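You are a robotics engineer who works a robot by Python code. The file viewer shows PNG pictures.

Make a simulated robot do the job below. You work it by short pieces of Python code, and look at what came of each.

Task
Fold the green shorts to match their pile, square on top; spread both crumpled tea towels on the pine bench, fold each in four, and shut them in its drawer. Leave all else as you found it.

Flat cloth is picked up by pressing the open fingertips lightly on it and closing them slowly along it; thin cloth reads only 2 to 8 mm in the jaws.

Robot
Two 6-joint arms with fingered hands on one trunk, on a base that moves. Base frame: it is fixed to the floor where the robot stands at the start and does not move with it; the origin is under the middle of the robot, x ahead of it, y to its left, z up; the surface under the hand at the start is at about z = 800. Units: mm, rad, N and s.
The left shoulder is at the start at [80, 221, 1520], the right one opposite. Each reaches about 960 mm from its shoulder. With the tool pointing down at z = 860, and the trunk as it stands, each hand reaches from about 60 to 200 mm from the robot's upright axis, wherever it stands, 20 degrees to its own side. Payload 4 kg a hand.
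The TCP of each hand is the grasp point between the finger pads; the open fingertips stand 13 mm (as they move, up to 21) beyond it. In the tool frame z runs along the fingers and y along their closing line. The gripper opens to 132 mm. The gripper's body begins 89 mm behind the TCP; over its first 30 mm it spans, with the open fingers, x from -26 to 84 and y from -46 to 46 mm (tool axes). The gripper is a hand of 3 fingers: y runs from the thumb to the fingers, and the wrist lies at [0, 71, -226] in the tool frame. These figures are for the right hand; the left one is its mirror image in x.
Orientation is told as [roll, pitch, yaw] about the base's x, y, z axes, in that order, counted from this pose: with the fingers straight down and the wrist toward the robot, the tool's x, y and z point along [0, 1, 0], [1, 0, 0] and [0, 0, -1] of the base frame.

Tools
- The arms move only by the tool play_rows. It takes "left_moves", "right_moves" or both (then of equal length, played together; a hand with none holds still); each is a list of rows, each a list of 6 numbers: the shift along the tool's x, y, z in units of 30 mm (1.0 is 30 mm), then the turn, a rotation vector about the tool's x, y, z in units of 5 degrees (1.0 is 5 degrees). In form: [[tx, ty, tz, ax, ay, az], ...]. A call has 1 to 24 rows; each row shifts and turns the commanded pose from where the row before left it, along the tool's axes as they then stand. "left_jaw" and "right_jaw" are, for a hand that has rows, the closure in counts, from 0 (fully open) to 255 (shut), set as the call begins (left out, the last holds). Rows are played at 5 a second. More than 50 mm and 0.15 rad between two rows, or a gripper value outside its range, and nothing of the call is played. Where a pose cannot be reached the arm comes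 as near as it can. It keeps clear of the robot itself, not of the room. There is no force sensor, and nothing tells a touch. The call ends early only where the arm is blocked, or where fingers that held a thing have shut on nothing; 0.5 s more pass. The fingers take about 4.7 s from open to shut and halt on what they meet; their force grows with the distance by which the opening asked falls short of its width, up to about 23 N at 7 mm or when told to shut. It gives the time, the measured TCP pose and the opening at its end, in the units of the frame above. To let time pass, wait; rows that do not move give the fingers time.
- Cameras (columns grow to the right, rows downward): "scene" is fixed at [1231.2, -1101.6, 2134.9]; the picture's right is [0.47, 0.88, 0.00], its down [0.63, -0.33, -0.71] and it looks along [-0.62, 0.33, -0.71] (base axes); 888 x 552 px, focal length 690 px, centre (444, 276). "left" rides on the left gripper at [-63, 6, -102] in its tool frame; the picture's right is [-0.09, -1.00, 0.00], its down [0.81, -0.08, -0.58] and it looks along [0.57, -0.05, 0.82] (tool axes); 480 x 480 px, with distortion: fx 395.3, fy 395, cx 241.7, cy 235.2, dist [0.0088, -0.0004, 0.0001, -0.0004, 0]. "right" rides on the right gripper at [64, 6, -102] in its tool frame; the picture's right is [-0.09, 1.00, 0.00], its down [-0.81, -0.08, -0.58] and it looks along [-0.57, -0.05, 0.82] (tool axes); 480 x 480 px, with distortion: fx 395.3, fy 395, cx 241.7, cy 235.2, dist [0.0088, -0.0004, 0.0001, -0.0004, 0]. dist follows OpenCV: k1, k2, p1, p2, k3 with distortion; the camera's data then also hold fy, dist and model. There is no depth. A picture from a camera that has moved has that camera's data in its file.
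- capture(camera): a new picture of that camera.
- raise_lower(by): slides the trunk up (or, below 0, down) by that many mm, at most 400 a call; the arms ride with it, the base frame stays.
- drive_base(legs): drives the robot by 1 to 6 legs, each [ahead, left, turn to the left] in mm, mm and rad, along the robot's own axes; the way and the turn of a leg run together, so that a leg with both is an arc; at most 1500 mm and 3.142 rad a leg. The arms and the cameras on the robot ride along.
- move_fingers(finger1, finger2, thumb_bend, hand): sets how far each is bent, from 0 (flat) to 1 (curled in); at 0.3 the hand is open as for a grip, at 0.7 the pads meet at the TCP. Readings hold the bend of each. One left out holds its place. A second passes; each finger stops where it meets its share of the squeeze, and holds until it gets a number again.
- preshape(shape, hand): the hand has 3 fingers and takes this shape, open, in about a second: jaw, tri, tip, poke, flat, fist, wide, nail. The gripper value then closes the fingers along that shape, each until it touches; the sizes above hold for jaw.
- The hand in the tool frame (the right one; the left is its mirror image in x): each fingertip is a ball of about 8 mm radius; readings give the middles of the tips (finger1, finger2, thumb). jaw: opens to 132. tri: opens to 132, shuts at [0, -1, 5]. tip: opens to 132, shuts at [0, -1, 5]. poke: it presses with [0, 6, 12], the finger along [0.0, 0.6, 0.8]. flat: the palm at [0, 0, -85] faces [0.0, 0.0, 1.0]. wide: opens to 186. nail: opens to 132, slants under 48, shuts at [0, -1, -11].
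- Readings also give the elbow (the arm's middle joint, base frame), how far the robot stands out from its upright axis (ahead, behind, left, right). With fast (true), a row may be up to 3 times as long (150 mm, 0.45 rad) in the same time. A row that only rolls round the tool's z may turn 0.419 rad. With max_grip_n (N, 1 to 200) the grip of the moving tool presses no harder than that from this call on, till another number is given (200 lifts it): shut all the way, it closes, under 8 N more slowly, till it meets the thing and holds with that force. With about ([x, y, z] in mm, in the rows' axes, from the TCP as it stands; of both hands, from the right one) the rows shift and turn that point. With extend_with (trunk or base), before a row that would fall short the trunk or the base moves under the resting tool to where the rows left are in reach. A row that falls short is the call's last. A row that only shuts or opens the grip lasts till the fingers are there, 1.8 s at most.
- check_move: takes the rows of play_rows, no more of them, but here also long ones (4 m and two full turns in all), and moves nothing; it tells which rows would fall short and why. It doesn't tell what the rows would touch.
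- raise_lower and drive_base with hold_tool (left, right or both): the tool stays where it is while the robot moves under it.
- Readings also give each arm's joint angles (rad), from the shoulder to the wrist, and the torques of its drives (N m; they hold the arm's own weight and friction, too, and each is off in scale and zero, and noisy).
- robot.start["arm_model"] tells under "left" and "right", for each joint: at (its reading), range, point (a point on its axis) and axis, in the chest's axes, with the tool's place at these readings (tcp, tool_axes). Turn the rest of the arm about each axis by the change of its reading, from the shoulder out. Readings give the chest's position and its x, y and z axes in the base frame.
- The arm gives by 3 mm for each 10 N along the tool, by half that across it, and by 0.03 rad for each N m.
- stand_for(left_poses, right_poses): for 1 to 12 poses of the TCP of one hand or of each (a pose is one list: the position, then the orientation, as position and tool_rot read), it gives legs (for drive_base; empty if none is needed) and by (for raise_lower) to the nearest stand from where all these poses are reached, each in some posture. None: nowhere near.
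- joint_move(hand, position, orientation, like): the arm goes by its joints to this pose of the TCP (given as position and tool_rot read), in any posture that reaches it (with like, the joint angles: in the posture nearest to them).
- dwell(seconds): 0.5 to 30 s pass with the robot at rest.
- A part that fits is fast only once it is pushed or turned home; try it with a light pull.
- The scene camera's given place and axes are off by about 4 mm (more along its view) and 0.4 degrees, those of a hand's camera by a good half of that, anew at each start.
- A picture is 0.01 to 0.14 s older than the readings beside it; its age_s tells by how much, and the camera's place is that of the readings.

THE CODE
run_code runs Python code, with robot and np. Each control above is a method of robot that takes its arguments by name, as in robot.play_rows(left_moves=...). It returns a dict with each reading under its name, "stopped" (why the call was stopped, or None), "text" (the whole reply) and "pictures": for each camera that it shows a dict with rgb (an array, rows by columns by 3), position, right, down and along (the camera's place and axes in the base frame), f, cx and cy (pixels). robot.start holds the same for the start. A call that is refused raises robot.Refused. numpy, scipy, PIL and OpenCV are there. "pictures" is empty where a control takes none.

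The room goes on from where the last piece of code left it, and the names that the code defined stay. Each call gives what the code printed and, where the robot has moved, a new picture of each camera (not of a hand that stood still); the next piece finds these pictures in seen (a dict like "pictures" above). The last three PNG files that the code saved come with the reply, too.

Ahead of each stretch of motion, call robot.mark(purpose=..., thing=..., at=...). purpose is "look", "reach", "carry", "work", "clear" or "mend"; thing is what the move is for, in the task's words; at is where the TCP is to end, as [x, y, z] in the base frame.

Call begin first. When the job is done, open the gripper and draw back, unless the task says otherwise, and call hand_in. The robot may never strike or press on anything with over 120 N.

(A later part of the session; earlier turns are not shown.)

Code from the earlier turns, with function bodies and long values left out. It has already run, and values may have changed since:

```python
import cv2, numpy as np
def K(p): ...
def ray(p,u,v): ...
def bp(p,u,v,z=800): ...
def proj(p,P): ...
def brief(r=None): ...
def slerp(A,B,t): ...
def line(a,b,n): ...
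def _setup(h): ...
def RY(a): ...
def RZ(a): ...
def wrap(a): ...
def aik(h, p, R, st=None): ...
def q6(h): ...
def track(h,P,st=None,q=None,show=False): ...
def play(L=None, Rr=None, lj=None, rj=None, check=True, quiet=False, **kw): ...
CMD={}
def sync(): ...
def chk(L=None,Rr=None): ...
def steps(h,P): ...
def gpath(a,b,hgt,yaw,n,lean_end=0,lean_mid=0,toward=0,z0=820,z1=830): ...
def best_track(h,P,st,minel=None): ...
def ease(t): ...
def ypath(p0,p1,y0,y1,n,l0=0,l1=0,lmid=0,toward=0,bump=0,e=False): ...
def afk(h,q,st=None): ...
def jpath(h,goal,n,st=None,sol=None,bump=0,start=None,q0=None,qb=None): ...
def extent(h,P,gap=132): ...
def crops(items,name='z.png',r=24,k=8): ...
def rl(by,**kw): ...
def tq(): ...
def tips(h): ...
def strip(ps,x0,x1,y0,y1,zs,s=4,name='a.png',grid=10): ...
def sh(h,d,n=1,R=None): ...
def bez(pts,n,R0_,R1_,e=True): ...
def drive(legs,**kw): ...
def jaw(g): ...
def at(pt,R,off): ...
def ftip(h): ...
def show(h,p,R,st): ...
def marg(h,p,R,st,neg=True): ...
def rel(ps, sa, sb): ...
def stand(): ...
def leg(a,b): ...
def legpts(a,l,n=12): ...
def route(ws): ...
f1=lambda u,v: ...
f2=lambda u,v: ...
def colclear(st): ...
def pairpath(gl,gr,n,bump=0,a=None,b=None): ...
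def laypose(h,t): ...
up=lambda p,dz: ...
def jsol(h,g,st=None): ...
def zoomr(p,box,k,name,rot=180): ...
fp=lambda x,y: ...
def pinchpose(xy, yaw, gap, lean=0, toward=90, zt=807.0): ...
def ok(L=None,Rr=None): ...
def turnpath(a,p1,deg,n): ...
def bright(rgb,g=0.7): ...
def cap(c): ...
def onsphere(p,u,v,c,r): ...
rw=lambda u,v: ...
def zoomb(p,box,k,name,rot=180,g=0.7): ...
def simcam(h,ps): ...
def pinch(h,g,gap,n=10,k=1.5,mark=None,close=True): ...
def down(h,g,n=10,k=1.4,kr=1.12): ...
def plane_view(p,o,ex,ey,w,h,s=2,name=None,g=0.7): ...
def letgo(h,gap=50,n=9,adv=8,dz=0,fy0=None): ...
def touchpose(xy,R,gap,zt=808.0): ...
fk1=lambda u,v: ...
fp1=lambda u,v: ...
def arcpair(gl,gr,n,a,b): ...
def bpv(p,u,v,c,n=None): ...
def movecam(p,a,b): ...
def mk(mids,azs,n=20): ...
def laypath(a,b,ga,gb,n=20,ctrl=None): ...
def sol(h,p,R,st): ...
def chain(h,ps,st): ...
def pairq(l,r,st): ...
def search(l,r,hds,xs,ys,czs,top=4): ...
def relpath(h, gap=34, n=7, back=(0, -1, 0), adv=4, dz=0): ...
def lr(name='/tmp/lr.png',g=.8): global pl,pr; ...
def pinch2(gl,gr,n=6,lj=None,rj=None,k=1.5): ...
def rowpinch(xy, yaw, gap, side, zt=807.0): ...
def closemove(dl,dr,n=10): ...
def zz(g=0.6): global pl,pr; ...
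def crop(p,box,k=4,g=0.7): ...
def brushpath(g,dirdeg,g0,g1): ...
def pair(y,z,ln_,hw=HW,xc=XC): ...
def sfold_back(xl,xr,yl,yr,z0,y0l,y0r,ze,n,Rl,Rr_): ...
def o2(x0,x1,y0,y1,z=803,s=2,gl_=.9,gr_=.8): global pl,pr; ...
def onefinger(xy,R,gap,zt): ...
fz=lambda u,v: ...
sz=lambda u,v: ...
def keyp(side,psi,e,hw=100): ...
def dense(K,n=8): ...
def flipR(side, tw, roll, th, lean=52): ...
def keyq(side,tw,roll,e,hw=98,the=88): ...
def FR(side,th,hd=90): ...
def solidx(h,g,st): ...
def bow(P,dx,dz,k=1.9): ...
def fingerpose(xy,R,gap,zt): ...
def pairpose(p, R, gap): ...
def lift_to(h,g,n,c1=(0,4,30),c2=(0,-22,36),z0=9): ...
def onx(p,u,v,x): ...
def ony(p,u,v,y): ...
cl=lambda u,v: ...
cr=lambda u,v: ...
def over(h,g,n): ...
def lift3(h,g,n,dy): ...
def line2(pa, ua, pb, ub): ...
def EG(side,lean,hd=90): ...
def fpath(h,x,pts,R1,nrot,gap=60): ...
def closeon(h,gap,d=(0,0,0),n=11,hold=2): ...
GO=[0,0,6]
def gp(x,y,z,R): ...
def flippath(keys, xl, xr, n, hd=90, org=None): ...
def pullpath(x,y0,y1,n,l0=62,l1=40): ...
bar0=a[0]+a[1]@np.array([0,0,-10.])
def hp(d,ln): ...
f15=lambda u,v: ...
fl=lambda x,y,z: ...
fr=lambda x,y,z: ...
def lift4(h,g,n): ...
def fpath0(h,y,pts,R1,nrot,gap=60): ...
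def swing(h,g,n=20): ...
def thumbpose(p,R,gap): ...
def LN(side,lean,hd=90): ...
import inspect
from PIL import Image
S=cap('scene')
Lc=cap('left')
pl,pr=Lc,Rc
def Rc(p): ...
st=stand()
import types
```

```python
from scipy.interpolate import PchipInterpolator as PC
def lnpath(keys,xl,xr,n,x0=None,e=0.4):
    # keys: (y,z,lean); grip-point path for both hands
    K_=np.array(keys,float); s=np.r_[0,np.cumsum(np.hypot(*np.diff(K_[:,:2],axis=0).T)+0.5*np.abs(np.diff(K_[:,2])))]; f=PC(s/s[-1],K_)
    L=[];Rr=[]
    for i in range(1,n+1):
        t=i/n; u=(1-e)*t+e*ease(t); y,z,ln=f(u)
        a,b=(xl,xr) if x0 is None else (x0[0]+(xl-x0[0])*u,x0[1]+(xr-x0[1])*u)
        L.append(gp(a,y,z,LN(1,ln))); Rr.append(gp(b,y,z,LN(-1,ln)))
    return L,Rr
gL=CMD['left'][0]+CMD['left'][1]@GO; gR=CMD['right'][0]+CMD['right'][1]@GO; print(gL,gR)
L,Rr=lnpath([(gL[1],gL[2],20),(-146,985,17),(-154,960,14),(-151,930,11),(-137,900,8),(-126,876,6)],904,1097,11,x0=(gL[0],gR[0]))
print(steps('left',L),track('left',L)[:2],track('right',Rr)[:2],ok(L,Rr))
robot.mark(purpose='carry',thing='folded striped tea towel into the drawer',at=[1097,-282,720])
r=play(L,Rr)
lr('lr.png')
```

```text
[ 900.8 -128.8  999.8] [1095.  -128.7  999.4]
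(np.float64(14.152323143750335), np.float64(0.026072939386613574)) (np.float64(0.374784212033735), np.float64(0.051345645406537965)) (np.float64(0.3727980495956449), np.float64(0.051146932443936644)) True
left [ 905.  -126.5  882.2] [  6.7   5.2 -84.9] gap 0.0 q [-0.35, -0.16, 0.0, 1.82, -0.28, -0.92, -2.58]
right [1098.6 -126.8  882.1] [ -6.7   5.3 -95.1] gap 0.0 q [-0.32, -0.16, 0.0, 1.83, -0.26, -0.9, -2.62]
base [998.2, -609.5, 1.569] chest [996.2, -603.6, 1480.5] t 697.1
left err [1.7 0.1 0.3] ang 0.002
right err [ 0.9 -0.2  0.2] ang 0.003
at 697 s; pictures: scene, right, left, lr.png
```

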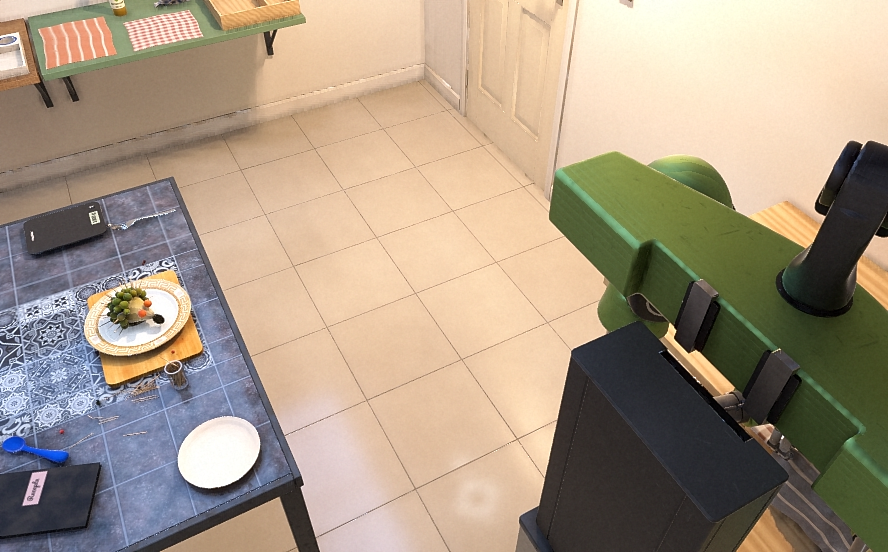

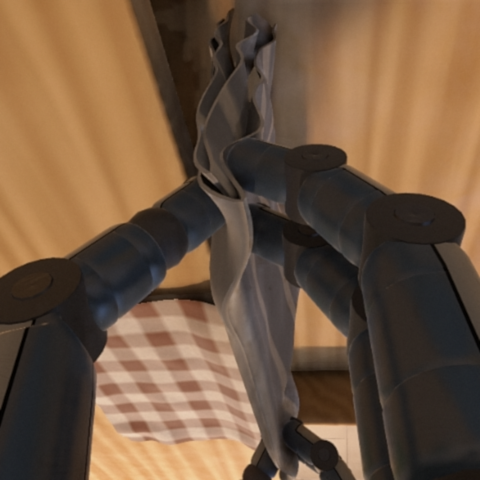

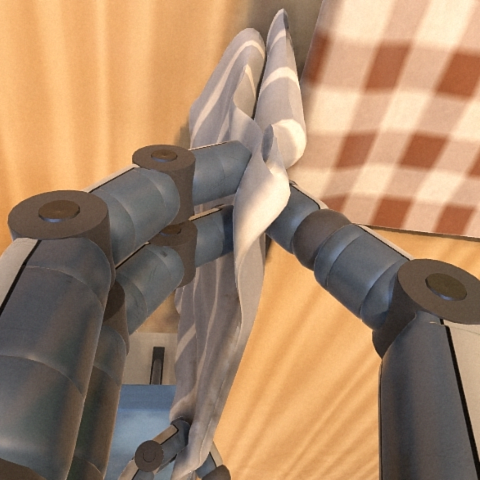

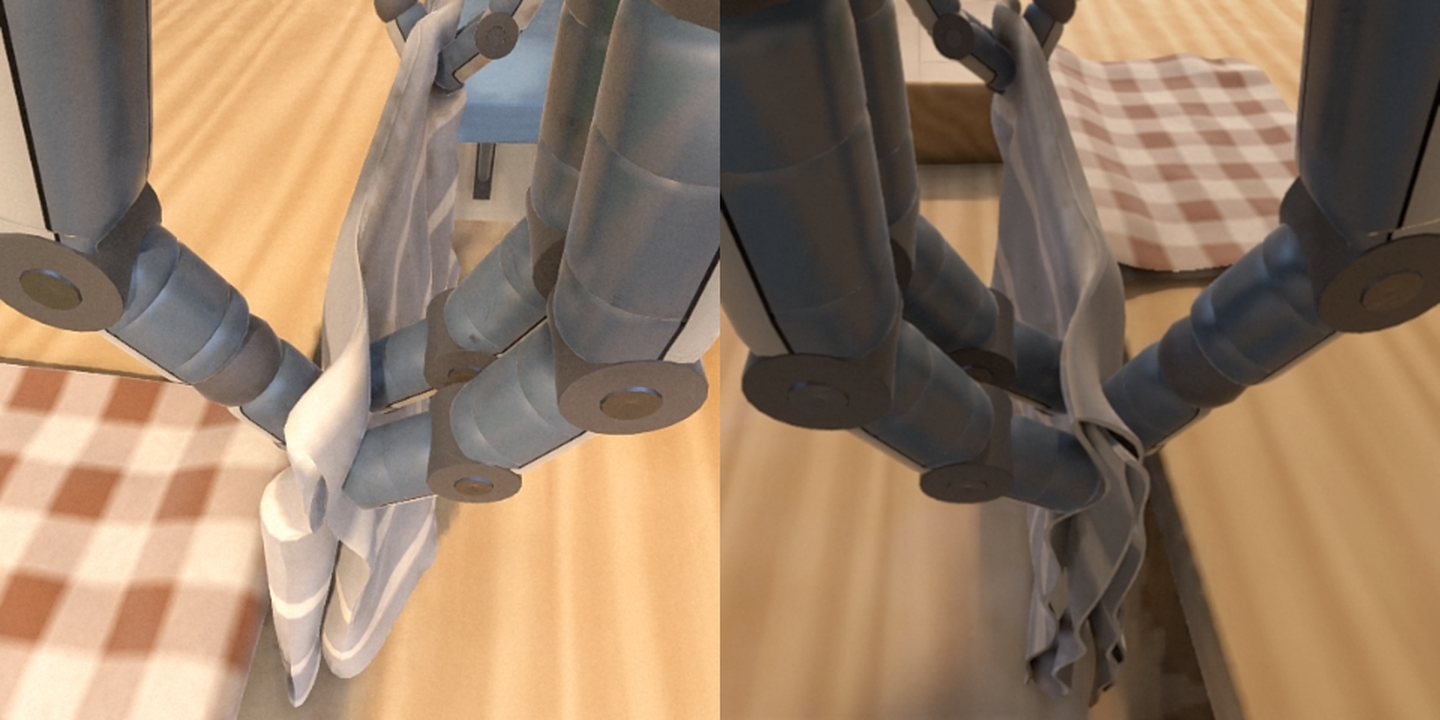

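```python
for z in (710,720,730):
    print(z,'L',bp(pl,282,9,z),bp(pl,250,28,z),bp(pl,192,110,z+10),'R',bp(pr,232,10,z),bp(pr,252,14,z),bp(pr,275,27,z))
print(pl['position'],pr['position'])
Image.fromarray(np.hstack([crop(pl,(150,0,350,200),4),crop(pr,(150,0,350,200),4,0.55)])).save('c.png')
# left wall of the drawer as seen by the right camera: top edge and the foot
for v in (372,376,397): print(v,onx(pr,325,v,658))
```

```text
710 L [881.5 -92.2 710. ] [ 894.9 -109.3  710. ] [ 948.3 -139.5  720. ] R [1117.7 -110.2  710. ] [1113.7 -121.6  710. ] [1104.4 -134.3  710. ]
720 L [879.6 -94.3 720. ] [ 892.5 -110.7  720. ] [ 943.8 -139.8  730. ] R [1119.7 -111.6  720. ] [1115.8 -122.6  720. ] [1107.  -134.8  720. ]
730 L [877.8 -96.4 730. ] [ 890.1 -112.1  730. ] [ 939.2 -140.1  740. ] R [1121.7 -113.   730. ] [1118.  -123.6  730. ] [1109.5 -135.3  730. ]
[ 831.5 -147.5  975.8] [1171.6 -147.5  974.5]
372 [ 658.  -147.7  690.3]
376 [ 658.  -147.3  696.2]
397 [ 658.  -145.1  725.5]
at 697 s; pictures: c.png
```

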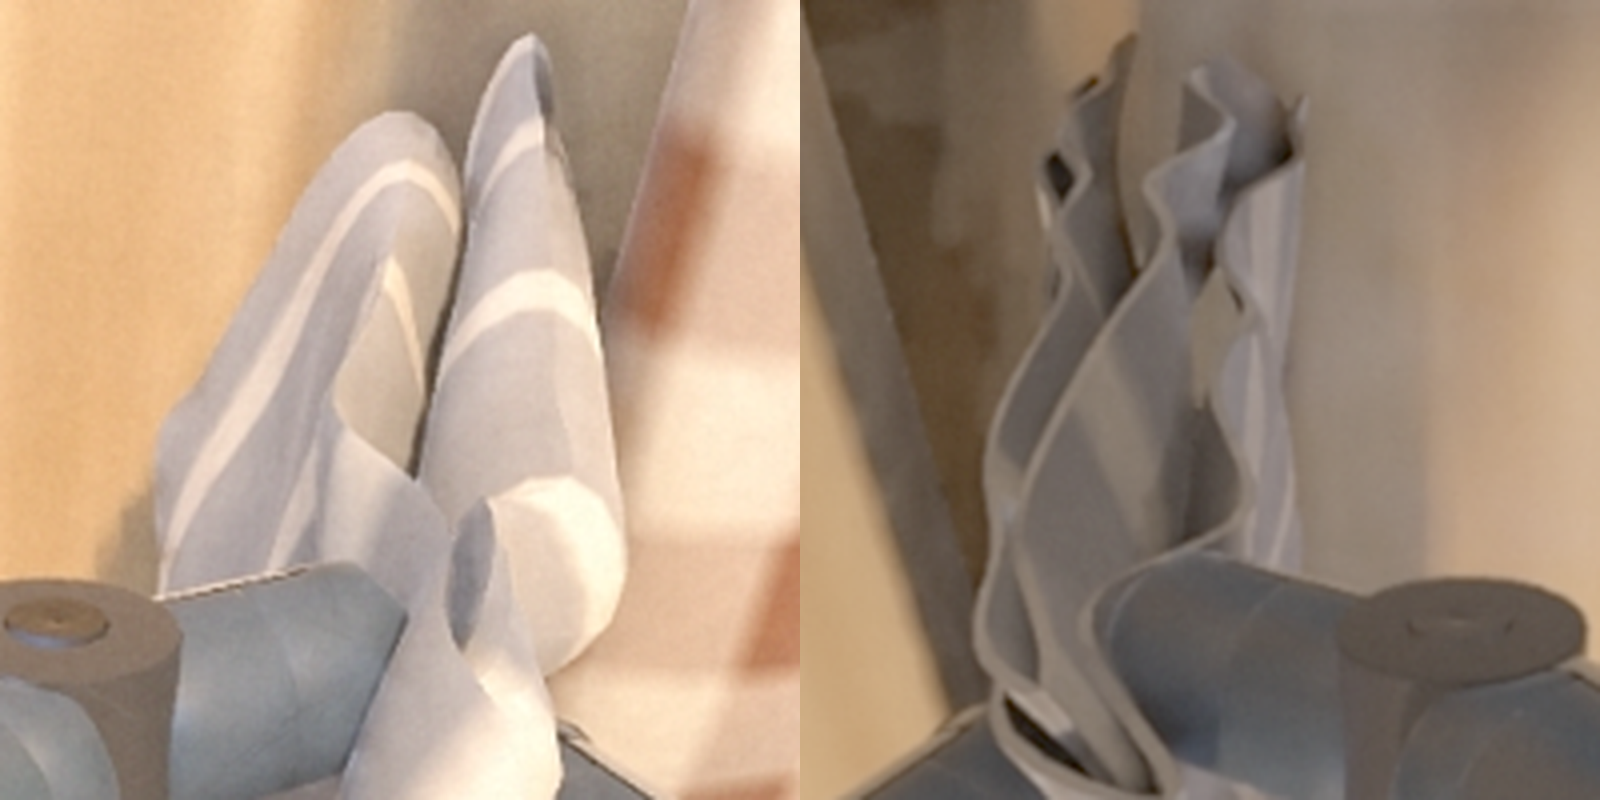

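```python
L,Rr=lnpath([(-126,876,6),(-128,863,5),(-139,855,5),(-158,847,5),(-180,832,5),(-200,812,6)],904,1097,7,e=0.1)
print([ (l[0]+l[1]@GO).round().tolist() for l in L])
print(steps('left',L),track('left',L)[:2],track('right',Rr)[:2],ok(L,Rr))
r=play(L,Rr)
lr('lr.png',.7)
```

```text
[[904.0, -128.0, 863.0], [904.0, -141.0, 854.0], [904.0, -155.0, 849.0], [904.0, -168.0, 841.0], [904.0, -180.0, 832.0], [904.0, -191.0, 822.0], [904.0, -200.0, 812.0]]
(np.float64(15.133222937831917), np.float64(0.017453292519943202)) (np.float64(0.4157760081711577), np.float64(0.054252855767634056)) (np.float64(0.3849622548428604), np.float64(0.05193162185058764)) True
left [ 904.5 -201.3  818.5] [  6.6   5.2 -85. ] gap 0.0 q [-0.44, -0.32, 0.0, 1.77, -0.44, -0.75, -2.36]
right [1098.  -201.6  818.4] [ -6.9   5.  -95.1] gap 0.0 q [-0.41, -0.32, 0.0, 1.78, -0.39, -0.74, -2.41]
base [998.2, -609.5, 1.569] chest [996.2, -604.7, 1480.5] t 699.3
left err [ 1.2 -0.7  0.6] ang 0.004
right err [ 0.3 -1.   0.5] ang 0.004
at 699 s; pictures: scene, right, left, lr.png
```

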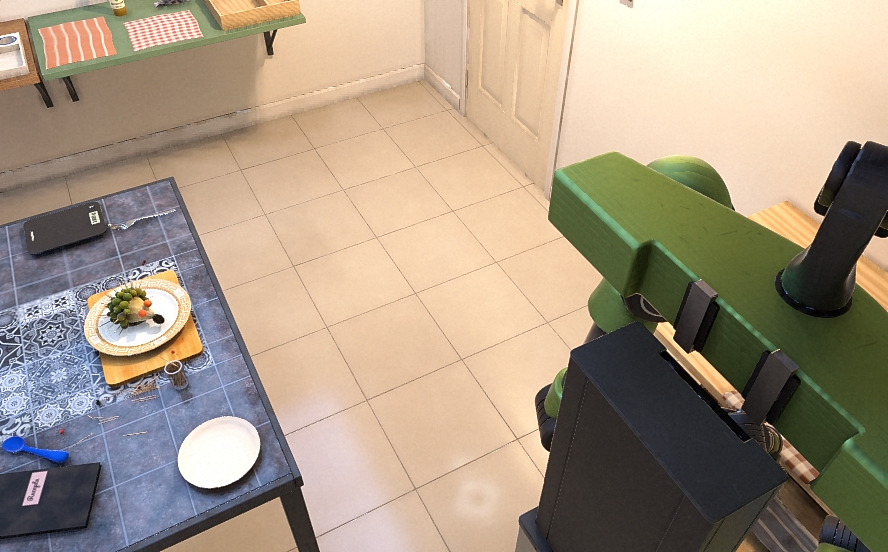

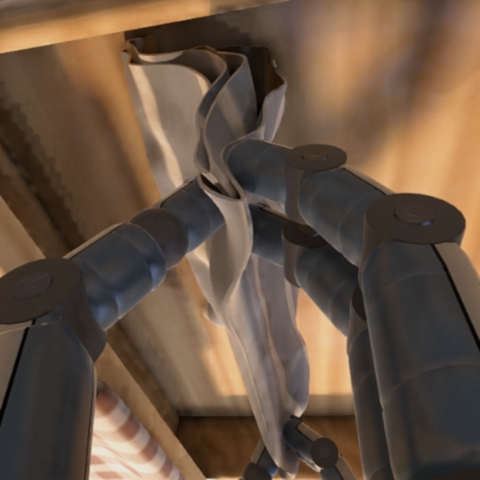

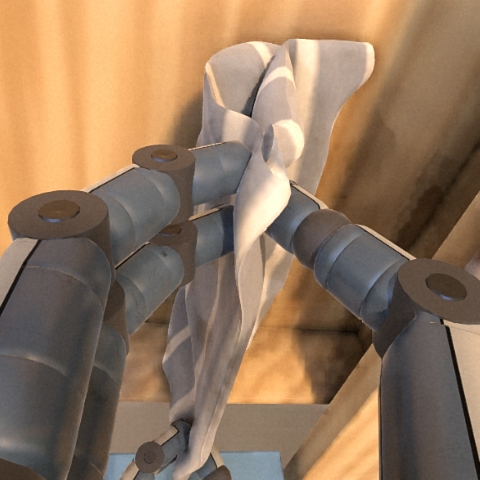

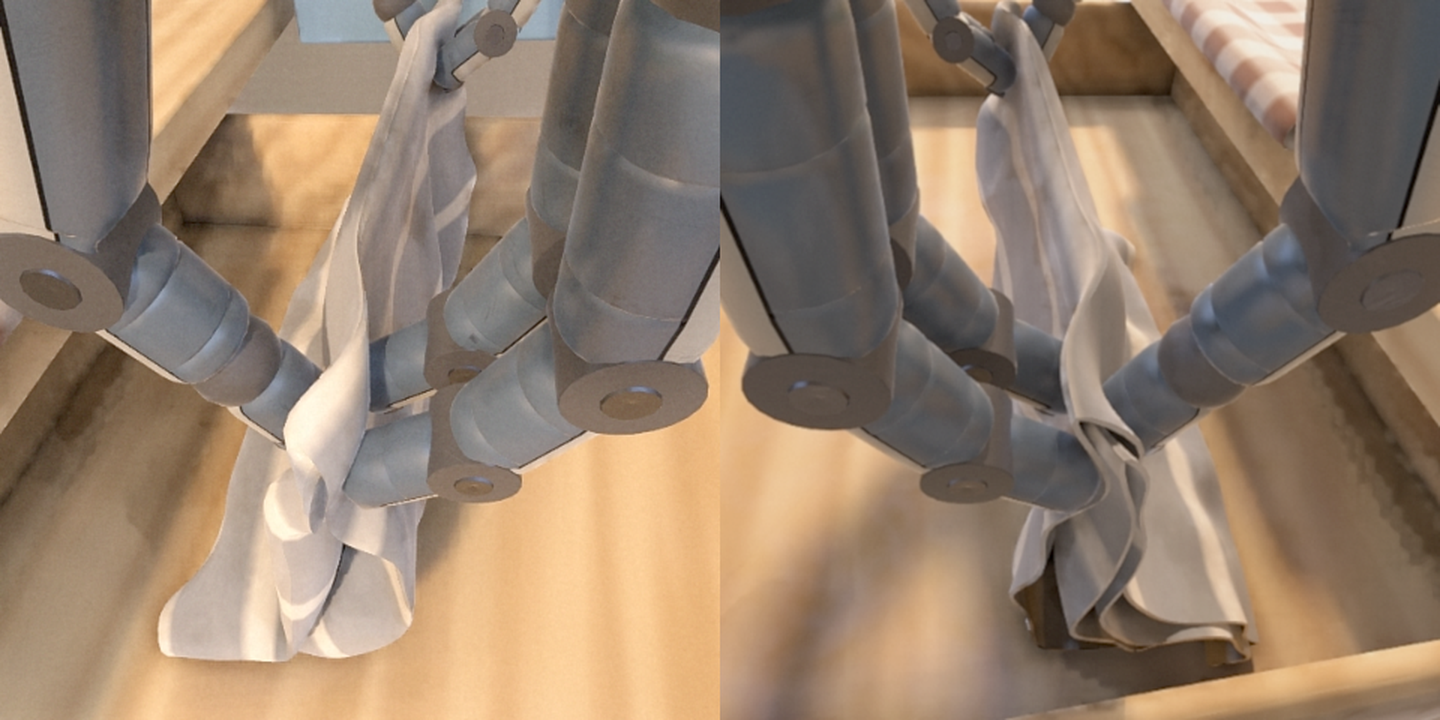

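```python
Image.fromarray(np.hstack([crop(pl,(170,0,400,230),4),crop(pr,(100,0,330,230),4,0.55)])).save('c.png')
print(pl['position'],pr['position'])
for z in (697,703):
    print(z,'L',bp(pl,372,45,z),bp(pl,290,42,z),bp(pl,255,42,z),bp(pl,205,70,z+15),'R',bp(pr,125,45,z),bp(pr,270,50,z),bp(pr,210,48,z))
print('R cam: left wall foot',onx(pr,178,417,658),onx(pr,330,416,658))
print('L cam: right wall foot',onx(pl,357,332,1130),onx(pl,160,322,1130),'top',onx(pl,328,404,1130))
```

```text
[ 831.1 -222.2  911.8] [1171.5 -221.7  910.4]
697 L [ 879.9 -126.3  697. ] [ 885.4 -169.6  697. ] [ 888.3 -187.5  697. ] [ 900.8 -211.7  712. ] R [1120.3 -134.7  697. ] [1106.3 -208.5  697. ] [1112.  -178.3  697. ]
703 L [ 878.6 -129.   703. ] [ 883.9 -171.1  703. ] [ 886.7 -188.4  703. ] [ 898.7 -212.   718. ] R [1121.8 -137.1  703. ] [1108.1 -208.9  703. ] [1113.7 -179.5  703. ]
R cam: left wall foot [658.  -24.4 688.9] [ 658.  -225.   688.3]
L cam: right wall foot [1130.   -35.8  699.5] [1130.  -224.   697.6] top [1130.   -83.9  770.8]
at 699 s; pictures: c.png
```

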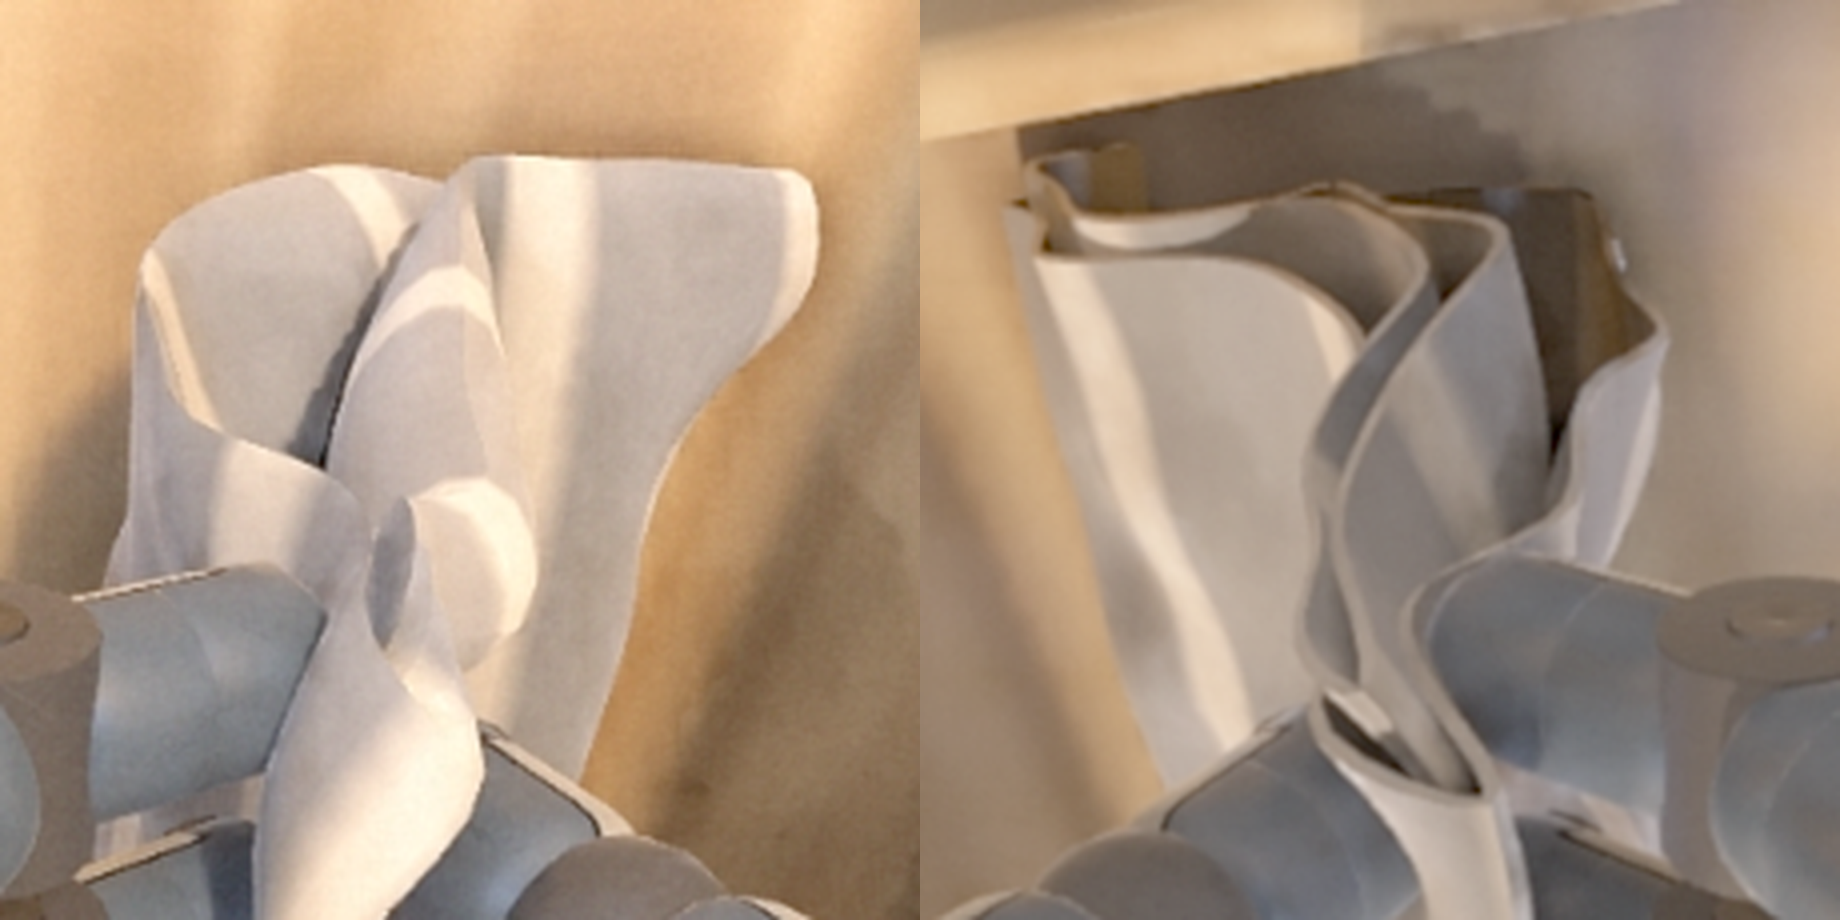

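```python
def epi(pa,u,v,pb,zs): return [(z,proj(pb,bp(pa,u,v,z))[0].round(1).tolist()) for z in zs]
print(epi(pl,372,45,pr,(680,690,700,710)))
print(epi(pl,374,62,pr,(680,690,700,710)))
Image.fromarray(np.hstack([crop(pr,(150,260,270,380),7,0.6),crop(pl,(270,290,390,410),7,0.6)])).save('c.png')
for z in (755,762,770): print(z,bp(pr,100,35,z),bp(pr,290,0,z),bp(pr,0,52,z),bp(pr,0,26,z),bp(pr,160,0,z),bp(pl,328,404,z),bp(pl,200,404,z))
```

```text
[(680, [207.2, 303.6]), (690, [211.0, 313.4]), (700, [214.8, 323.6]), (710, [218.8, 334.2])]
[(680, [200.0, 298.1]), (690, [203.9, 308.2]), (700, [208.0, 318.7]), (710, [212.3, 329.5])]
755 [1139.1 -150.2  755. ] [1139. -221.  755.] [1139.5 -108.1  755. ] [1147.9 -113.7  755. ] [1146.4 -176.3  755. ] [1163.4  -68.5  755. ] [1165.  -184.5  755. ]
762 [1140.5 -153.5  762. ] [1140.5 -221.   762. ] [1140.9 -113.2  762. ] [1149.  -118.6  762. ] [1147.5 -178.4  762. ] [1148.6  -75.3  762. ] [1150.1 -186.2  762. ]
770 [1142.2 -157.1  770. ] [1142.1 -221.   770. ] [1142.5 -119.   770. ] [1150.2 -124.1  770. ] [1148.8 -180.7  770. ] [1131.6  -83.2  770. ] [1133.  -188.1  770. ]
at 699 s; pictures: c.png
```

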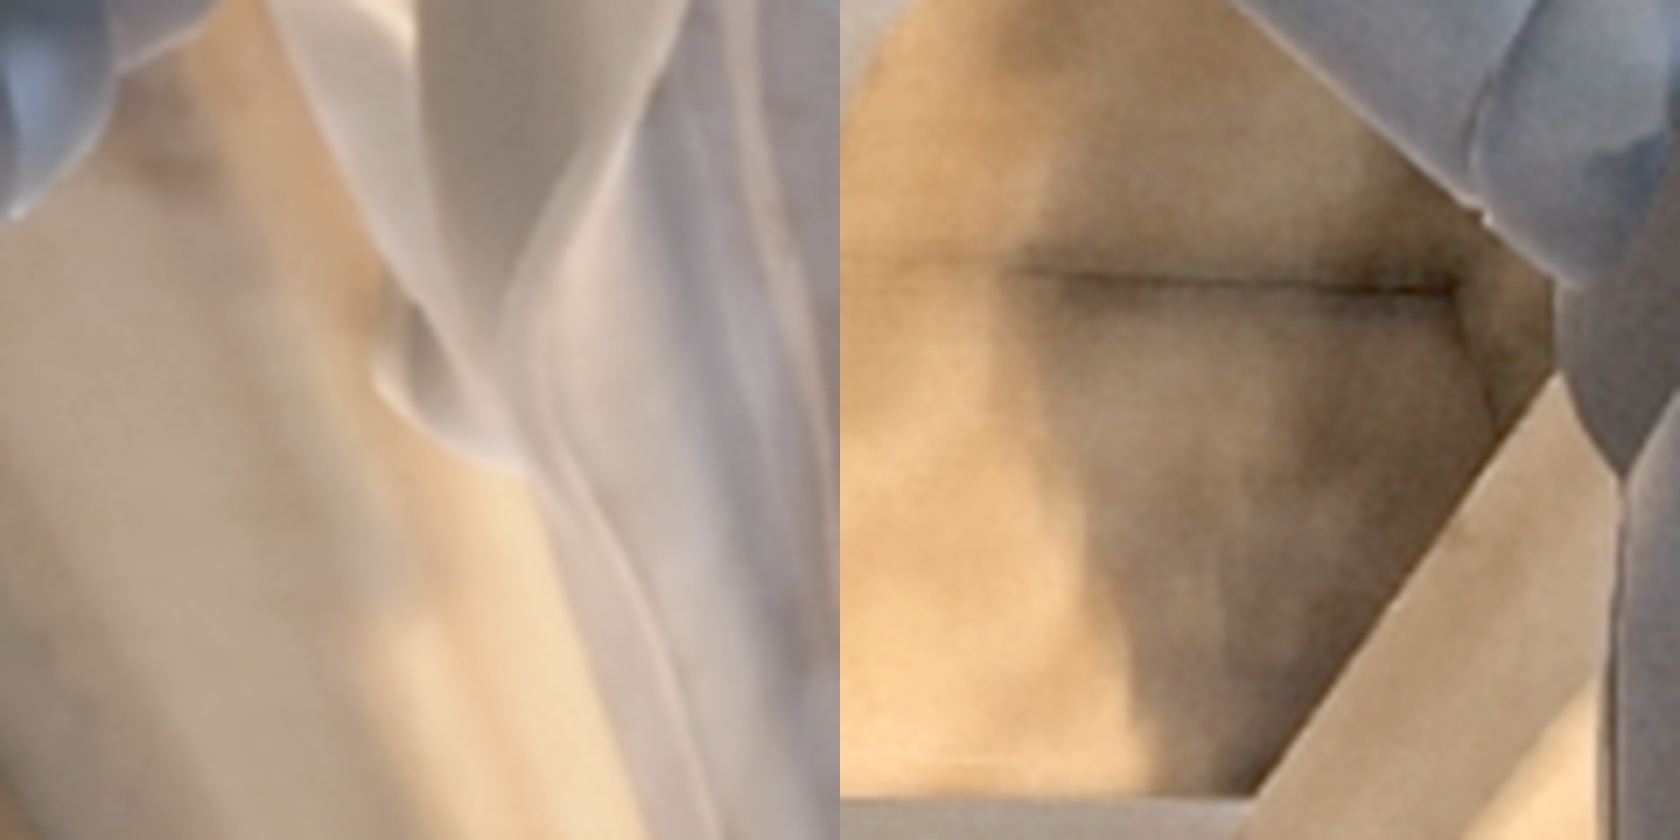

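```python
L,Rr=lnpath([(-200,812,6),(-226,784,7),(-252,756,9),(-276,729,12),(-294,710,15)],907,1100,9,x0=(904,1097),e=0.5)
print(steps('left',L),track('left',L)[:2],track('right',Rr)[:2],ok(L,Rr))
p,R=Rr[-1]; print('cam body',p+R@np.array([84,46,-89]),p+R@np.array([84,-46,-89]),p+R@np.array([84,0,-119]),'knuckle',p+R@np.array([0,54,-45]),'palm',p+R@np.array([0,46,-89]))
r=play(L,Rr)
lr('lr.png',.7)
```

```text
(np.float64(17.693744186030337), np.float64(0.02668827552194955)) (np.float64(0.6766701411240552), np.float64(0.16694187994005505)) (np.float64(0.6305051512823074), np.float64(0.17670695679958404)) True
cam body [1189.6 -367.3  779.3] [1197.6 -278.4  801.8] [1196.9 -330.4  819.4] knuckle [1100.9 -359.   745.9] palm [1106.4 -362.4  790.1]
left [ 907.3 -296.1  716.4] [  7.5  14.  -84.9] gap 0.0 q [-0.83, -0.43, 0.0, 1.46, -1.23, -0.67, -1.31]
right [1100.9 -297.   716.4] [ -7.7  14.1 -95.4] gap 0.0 q [-0.76, -0.45, 0.0, 1.48, -1.25, -0.61, -1.32]
base [998.2, -609.5, 1.569] chest [996.2, -605.2, 1480.5] t 702.2
left err [ 1.  -0.6  0.6] ang 0.003
right err [ 0.2 -1.5  0.6] ang 0.004
at 702 s; pictures: scene, right, left, lr.png
```

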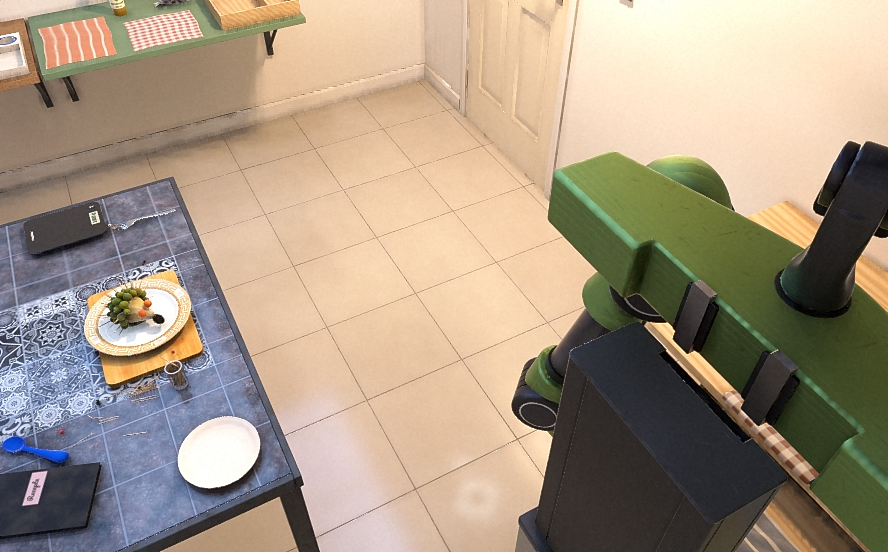

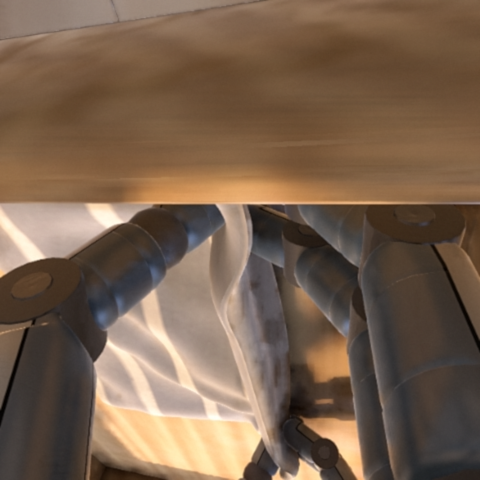

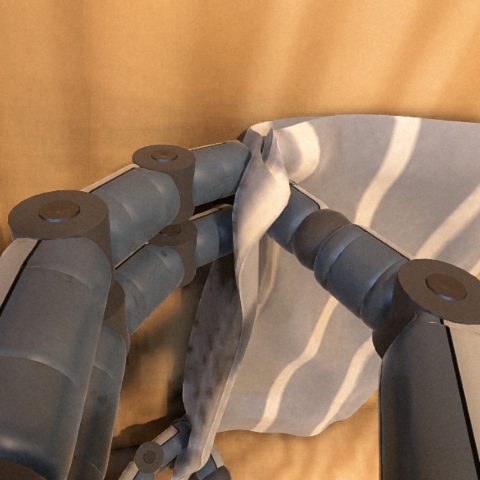

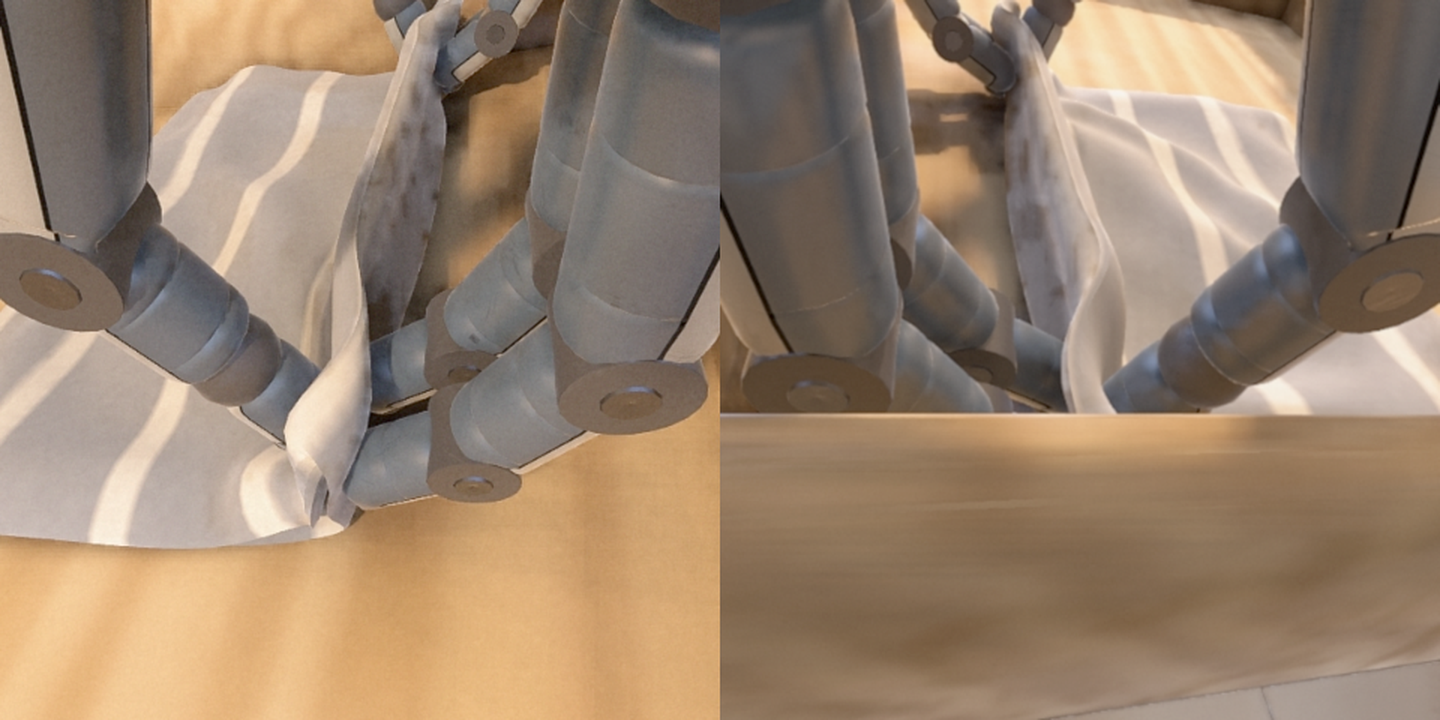

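```python
robot.mark(purpose='clear',thing='folded striped tea towel',at=[1100,-312,725])
def relthumb(h,side,ln0,ln1,gap,n,dz=4,dy=0):
    p,R=CMD[h]; t0=p+R@np.array([0,-8.5,4.3]); P=[]
    for i in range(1,n+1):
        u=i/n; g=gap*min(1,u*1.1)
        P.append(thumbpose(t0+[0,dy*u,dz*u],LN(side,ln0+(ln1-ln0)*min(1,u*1.15)),g))
    return P
L=relthumb('left',1,15,-4,32,7,dz=4,dy=1); Rr=relthumb('right',-1,15,-4,32,7,dz=4,dy=1)
for i,(p,R) in enumerate(Rr):
    g=32*min(1,(i+1)/7*1.1); print(p,'knuckle',p+R@np.array([0,54+0.25*g,-45]),'cam',p+R@np.array([84,0,-89]))
print(steps('left',L),track('left',L)[:2],track('right',Rr)[:2],ok(L,Rr))
r=play(L,Rr,lj=jaw(32),rj=jaw(32))
lr('lr.png',.7)
```

```text
[1100.4 -297.7  716.4] knuckle [1100.5 -360.7  749.6] cam [1193.4 -320.9  792.5]
[1100.2 -299.9  717.2] knuckle [1100.2 -362.3  753.7] cam [1193.1 -318.9  794.5]
[1100.  -302.1  718.3] knuckle [1099.9 -363.6  758. ] cam [1192.9 -316.9  796.6]
[1099.8 -304.3  719.7] knuckle [1099.5 -364.8  762.7] cam [1192.7 -314.8  798.7]
[1099.6 -306.4  721.4] knuckle [1099.2 -365.8  767.6] cam [1192.5 -312.6  800.8]
[1099.3 -308.5  723.3] knuckle [1098.9 -366.5  772.8] cam [1192.3 -310.3  802.9]
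[1099.3 -309.2  724. ] knuckle [1098.8 -367.4  773.8] cam [1192.2 -310.7  803.6]
(np.float64(2.8137294871960554), np.float64(0.054479205937251717)) (np.float64(0.7302320939291268), np.float64(0.14112789749179688)) (np.float64(0.7127305846653311), np.float64(0.15691389205175632)) True
left [ 909.  -309.6  724.4] [  5.9  -4.8 -84.9] gap 33.5 q [-0.61, -0.38, 0.0, 1.57, -0.51, -0.71, -2.08]
right [1099.8 -310.   724.2] [ -5.9  -4.7 -95.1] gap 33.2 q [-0.55, -0.4, 0.0, 1.58, -0.47, -0.67, -2.17]
base [998.2, -609.5, 1.569] chest [996.2, -605.1, 1480.5] t 704.3
left err [ 1.3 -0.4  0.4] ang 0.001
right err [ 0.5 -0.8  0.2] ang 0.002
at 704 s; pictures: scene, right, left, lr.png
```

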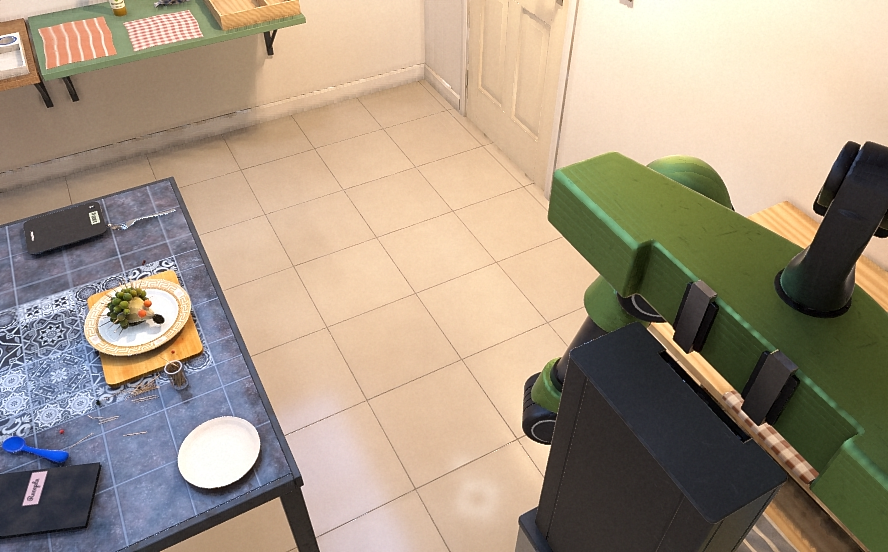

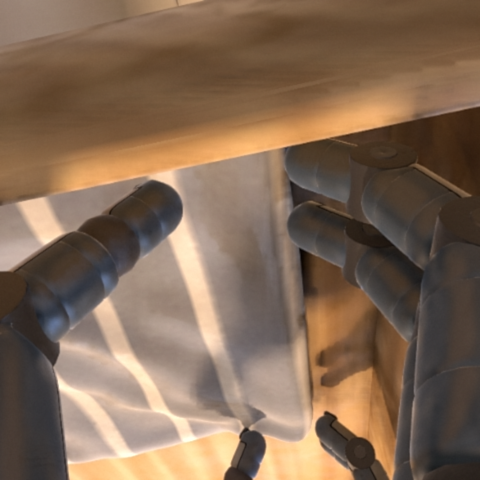

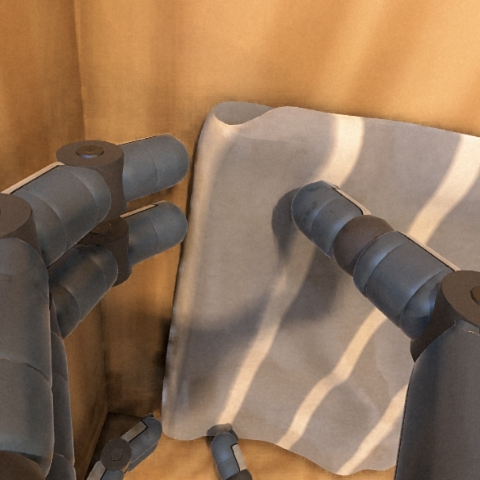

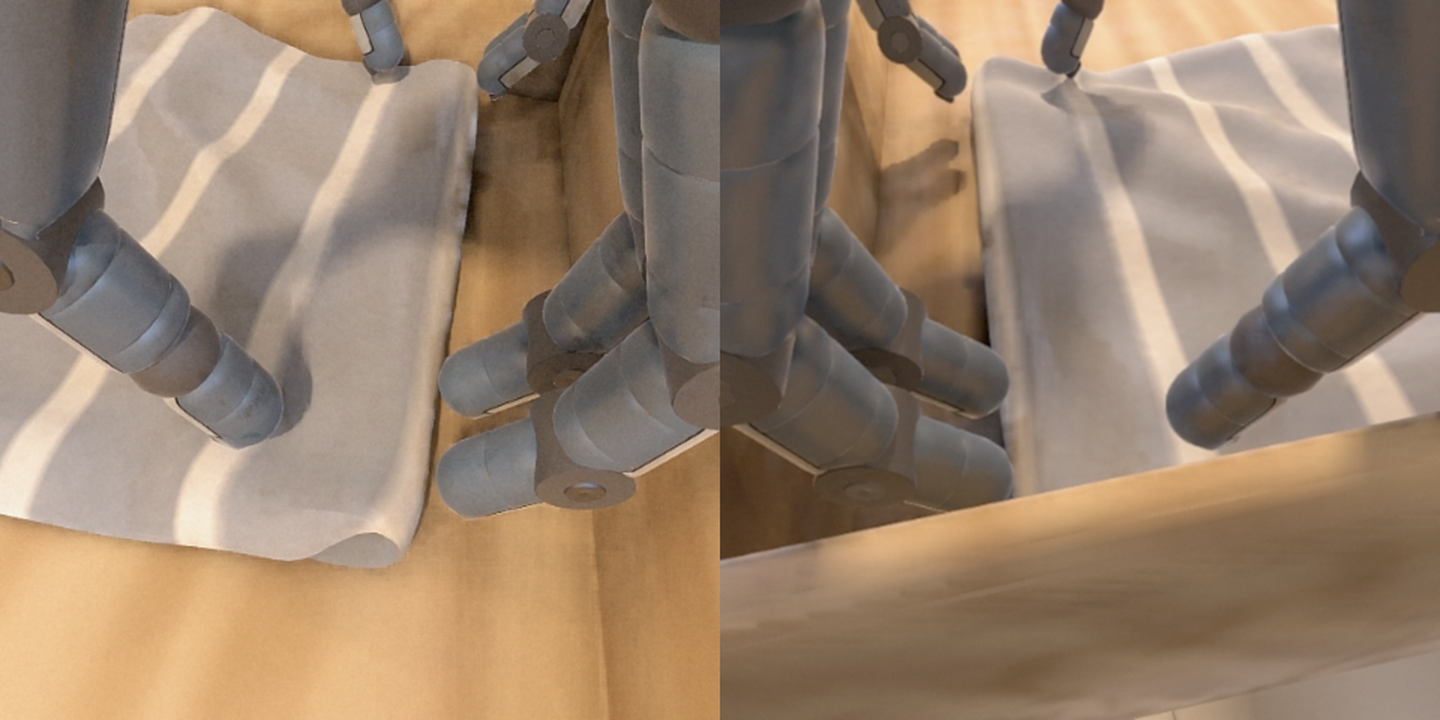

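```python
cL=[thumbpose((744,-45,813),EG(1,57),60),gp(744,-108,808,EG(1,57)),gp(700,-150,860,LN(1,20)),gp(685,-126,870,LN(1,5)),gp(685,-200,812,LN(1,6)),gp(685,-294,710,LN(1,15)),gp(685,-310,718,LN(1,-4))]
cR=[thumbpose((937,-45,813),EG(-1,57),60),gp(937,-108,808,EG(-1,57)),gp(893,-150,860,LN(-1,20)),gp(878,-126,870,LN(-1,5)),gp(878,-200,812,LN(-1,6)),gp(878,-294,710,LN(-1,15)),gp(878,-310,718,LN(-1,-4))]
for bx in(800,830,998):
  for by in(-610,-650,-690):
    for cz in(1480,1440):
        s=(bx,by,90,cz); ms=[];d=999;bad=0
        for a,b in zip(cL,cR):
            qa,qb=sol('left',*a,s),sol('right',*b,s)
            if qa is None or qb is None: ms.append(-9); continue
            ms.append(round(min(qa[1],qb[1]),2)); d=min(d,pairq(a,b,s)[2]); bad+=sum(q[0][0]>0 and q[0][1]<-0.4 for q in(qa,qb))
        print(bx,by,cz,[float(m) for m in ms],round(d),bad)
s=(815,-610,90,1480)
for a,b in zip(cL,cR): print(np.round(sol('left',*a,s)[0],1),np.round(sol('right',*b,s)[0],1))
```

```text
800 -610 1480 [0.16, 0.29, 0.73, 0.32, 0.51, 0.69, 0.74] 193 0
800 -610 1440 [0.23, 0.36, 0.61, 0.29, 0.46, 0.63, 0.67] 193 0
800 -650 1480 [0.1, 0.21, 0.63, 0.28, 0.43, 0.77, 0.6] 193 0
800 -650 1440 [0.16, 0.29, 0.54, 0.26, 0.39, 0.71, 0.55] 193 0
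800 -690 1480 [-0.04, 0.15, 0.56, 0.26, 0.38, 0.85, 0.5] 193 0
800 -690 1440 [0.11, 0.22, 0.47, 0.23, 0.34, 0.79, 0.46] 193 0
830 -610 1480 [0.29, 0.43, 0.56, 0.21, 0.34, 0.66, 0.52] 193 0
830 -610 1440 [0.36, 0.51, 0.47, 0.19, 0.31, 0.59, 0.47] 193 0
830 -650 1480 [0.18, 0.35, 0.47, 0.18, 0.28, 0.74, 0.41] 193 0
830 -650 1440 [0.29, 0.43, 0.39, 0.17, 0.25, 0.68, 0.37] 193 0
830 -690 1480 [0.02, 0.27, 0.4, 0.16, 0.24, 0.83, 0.33] 193 0
830 -690 1440 [0.22, 0.36, 0.34, 0.15, 0.22, 0.77, 0.3] 193 0
998 -610 1480 [-0.1, -0.03, 0.49, 0.17, 0.4, 0.62, 0.64] 191 1
998 -610 1440 [-0.06, 0.01, 0.38, 0.13, 0.33, 0.62, 0.56] 185 2
998 -650 1480 [-0.24, -0.07, 0.4, 0.13, 0.32, 0.54, 0.51] 193 0
998 -650 1440 [-0.09, -0.03, 0.3, 0.09, 0.25, 0.73, 0.43] 193 1
998 -690 1480 [-0.4, -0.1, 0.33, 0.1, 0.25, 0.44, 0.41] 193 0
998 -690 1440 [-0.12, -0.06, 0.24, 0.06, 0.2, 0.77, 0.34] 193 0
[-0.6  0.   0.8 -2.5 -1.  -0.5] [-0.4 -0.   0.9 -2.6 -0.9 -0.4]
[-0.7 -0.1  1.1 -2.3 -1.  -0.7] [-0.5 -0.2  1.2 -2.5 -0.9 -0.5]
[-0.4 -0.3  1.8 -0.5 -0.6 -2.3] [-0.5 -0.3  1.8 -0.7 -0.6 -2.2]
[-0.2 -0.2  1.8 -0.2 -0.9 -2.7] [-0.4 -0.1  1.8 -0.3 -0.9 -2.5]
[-0.3 -0.3  1.8 -0.3 -0.7 -2.6] [-0.5 -0.3  1.7 -0.5 -0.8 -2.3]
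[-0.6 -0.5  1.5 -1.3 -0.5 -1.4] [-0.9 -0.4  1.4 -1.2 -0.7 -1.3]
[-0.4 -0.4  1.6 -0.4 -0.6 -2.4] [-0.7 -0.3  1.5 -0.5 -0.8 -2. ]
at 704 s; pictures: none, as the robot has not moved
```

```python
def liftto(h,side,g,n,rise=90):
    a=CMD[h]; P=bez([a[0],a[0]+[0,6,rise],g[0]+[0,-60,0],g[0]],n,a[1],g[1])
    return [(p,slerp(a[1],g[1],ease(np.clip((i-1)/(n-2),0,1)))) for i,(p,R) in enumerate(P)]
gL=(np.array([744+183,-200,850.]),EG(1,45)); gR=(np.array([937+183,-200,850.]),EG(-1,45))
gR=(np.array([1105,-200,850.]),EG(-1,45)); gL=(np.array([915,-200,850.]),EG(1,45))
L=liftto('left',1,gL,13); Rr=liftto('right',-1,gR,13)
for p,R in Rr: print(p,'kn',(p+R@np.array([0,68,-45]))[1:],'tip',(p+R@np.array([0,38,13]))[1:],'cam',p+R@np.array([84,46,-89]))
print(steps('left',L),track('left',L),track('right',Rr),ok(L,Rr))
```

```text
[1099.3 -308.5  732.6] kn [-372.7  782.9] tip [-347.2  722.9] cam [1188.2 -355.7  816. ]
[1099.4 -307.2  743.7] kn [-371.4  794. ] tip [-345.9  734. ] cam [1188.3 -354.3  827.2]
[1099.5 -304.9  757.1] kn [-371.4  804.3] tip [-343.1  745.6] cam [1187.9 -355.8  838.9]
[1099.9 -301.1  772.4] kn [-370.5  815.1] tip [-338.5  758.3] cam [1187.6 -356.9  851.6]
[1100.4 -295.4  788.6] kn [-368.   825.6] tip [-331.5  771.5] cam [1187.4 -356.9  864.3]
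[1101.1 -287.1  804.7] kn [-362.7  835. ] tip [-321.5  784.4] cam [1187.4 -354.9  875.8]
[1102.  -276.   819.5] kn [-354.3  842.2] tip [-308.3  795.9] cam [1187.6 -350.1  885. ]
[1103.  -262.5  831.6] kn [-342.7  846.3] tip [-292.3  804.8] cam [1187.9 -342.5  890.7]
[1103.8 -247.7  840.4] kn [-329.   847.1] tip [-274.8  810.7] cam [1188.3 -332.7  892.6]
[1104.4 -233.1  845.8] kn [-314.6  845.1] tip [-257.3  813.8] cam [1188.7 -322.   891.4]
[1104.8 -219.7  848.6] kn [-301.   841.4] tip [-241.3  814.7] cam [1188.9 -311.7  888.1]
[1105.  -208.6  849.7] kn [-289.2  837.3] tip [-228.   814.6] cam [1189.  -302.7  884.1]
[1105. -200.  850.] kn [-279.9  833.7] tip [-217.7  813.9] cam [1189.  -295.5  880.4]
(np.float64(18.49744029978741), np.float64(0.10209270493216505)) (np.float64(0.6439332137996652), np.float64(0.14739641779342505), array([-0.9, -0.4,  1.6, -1.8, -0.9, -1.1])) (np.float64(0.6070327865346097), np.float64(0.16612608164877818), array([-0.8, -0.5,  1.6, -1.9, -0.8, -1.1])) True
at 704 s; pictures: scene
```

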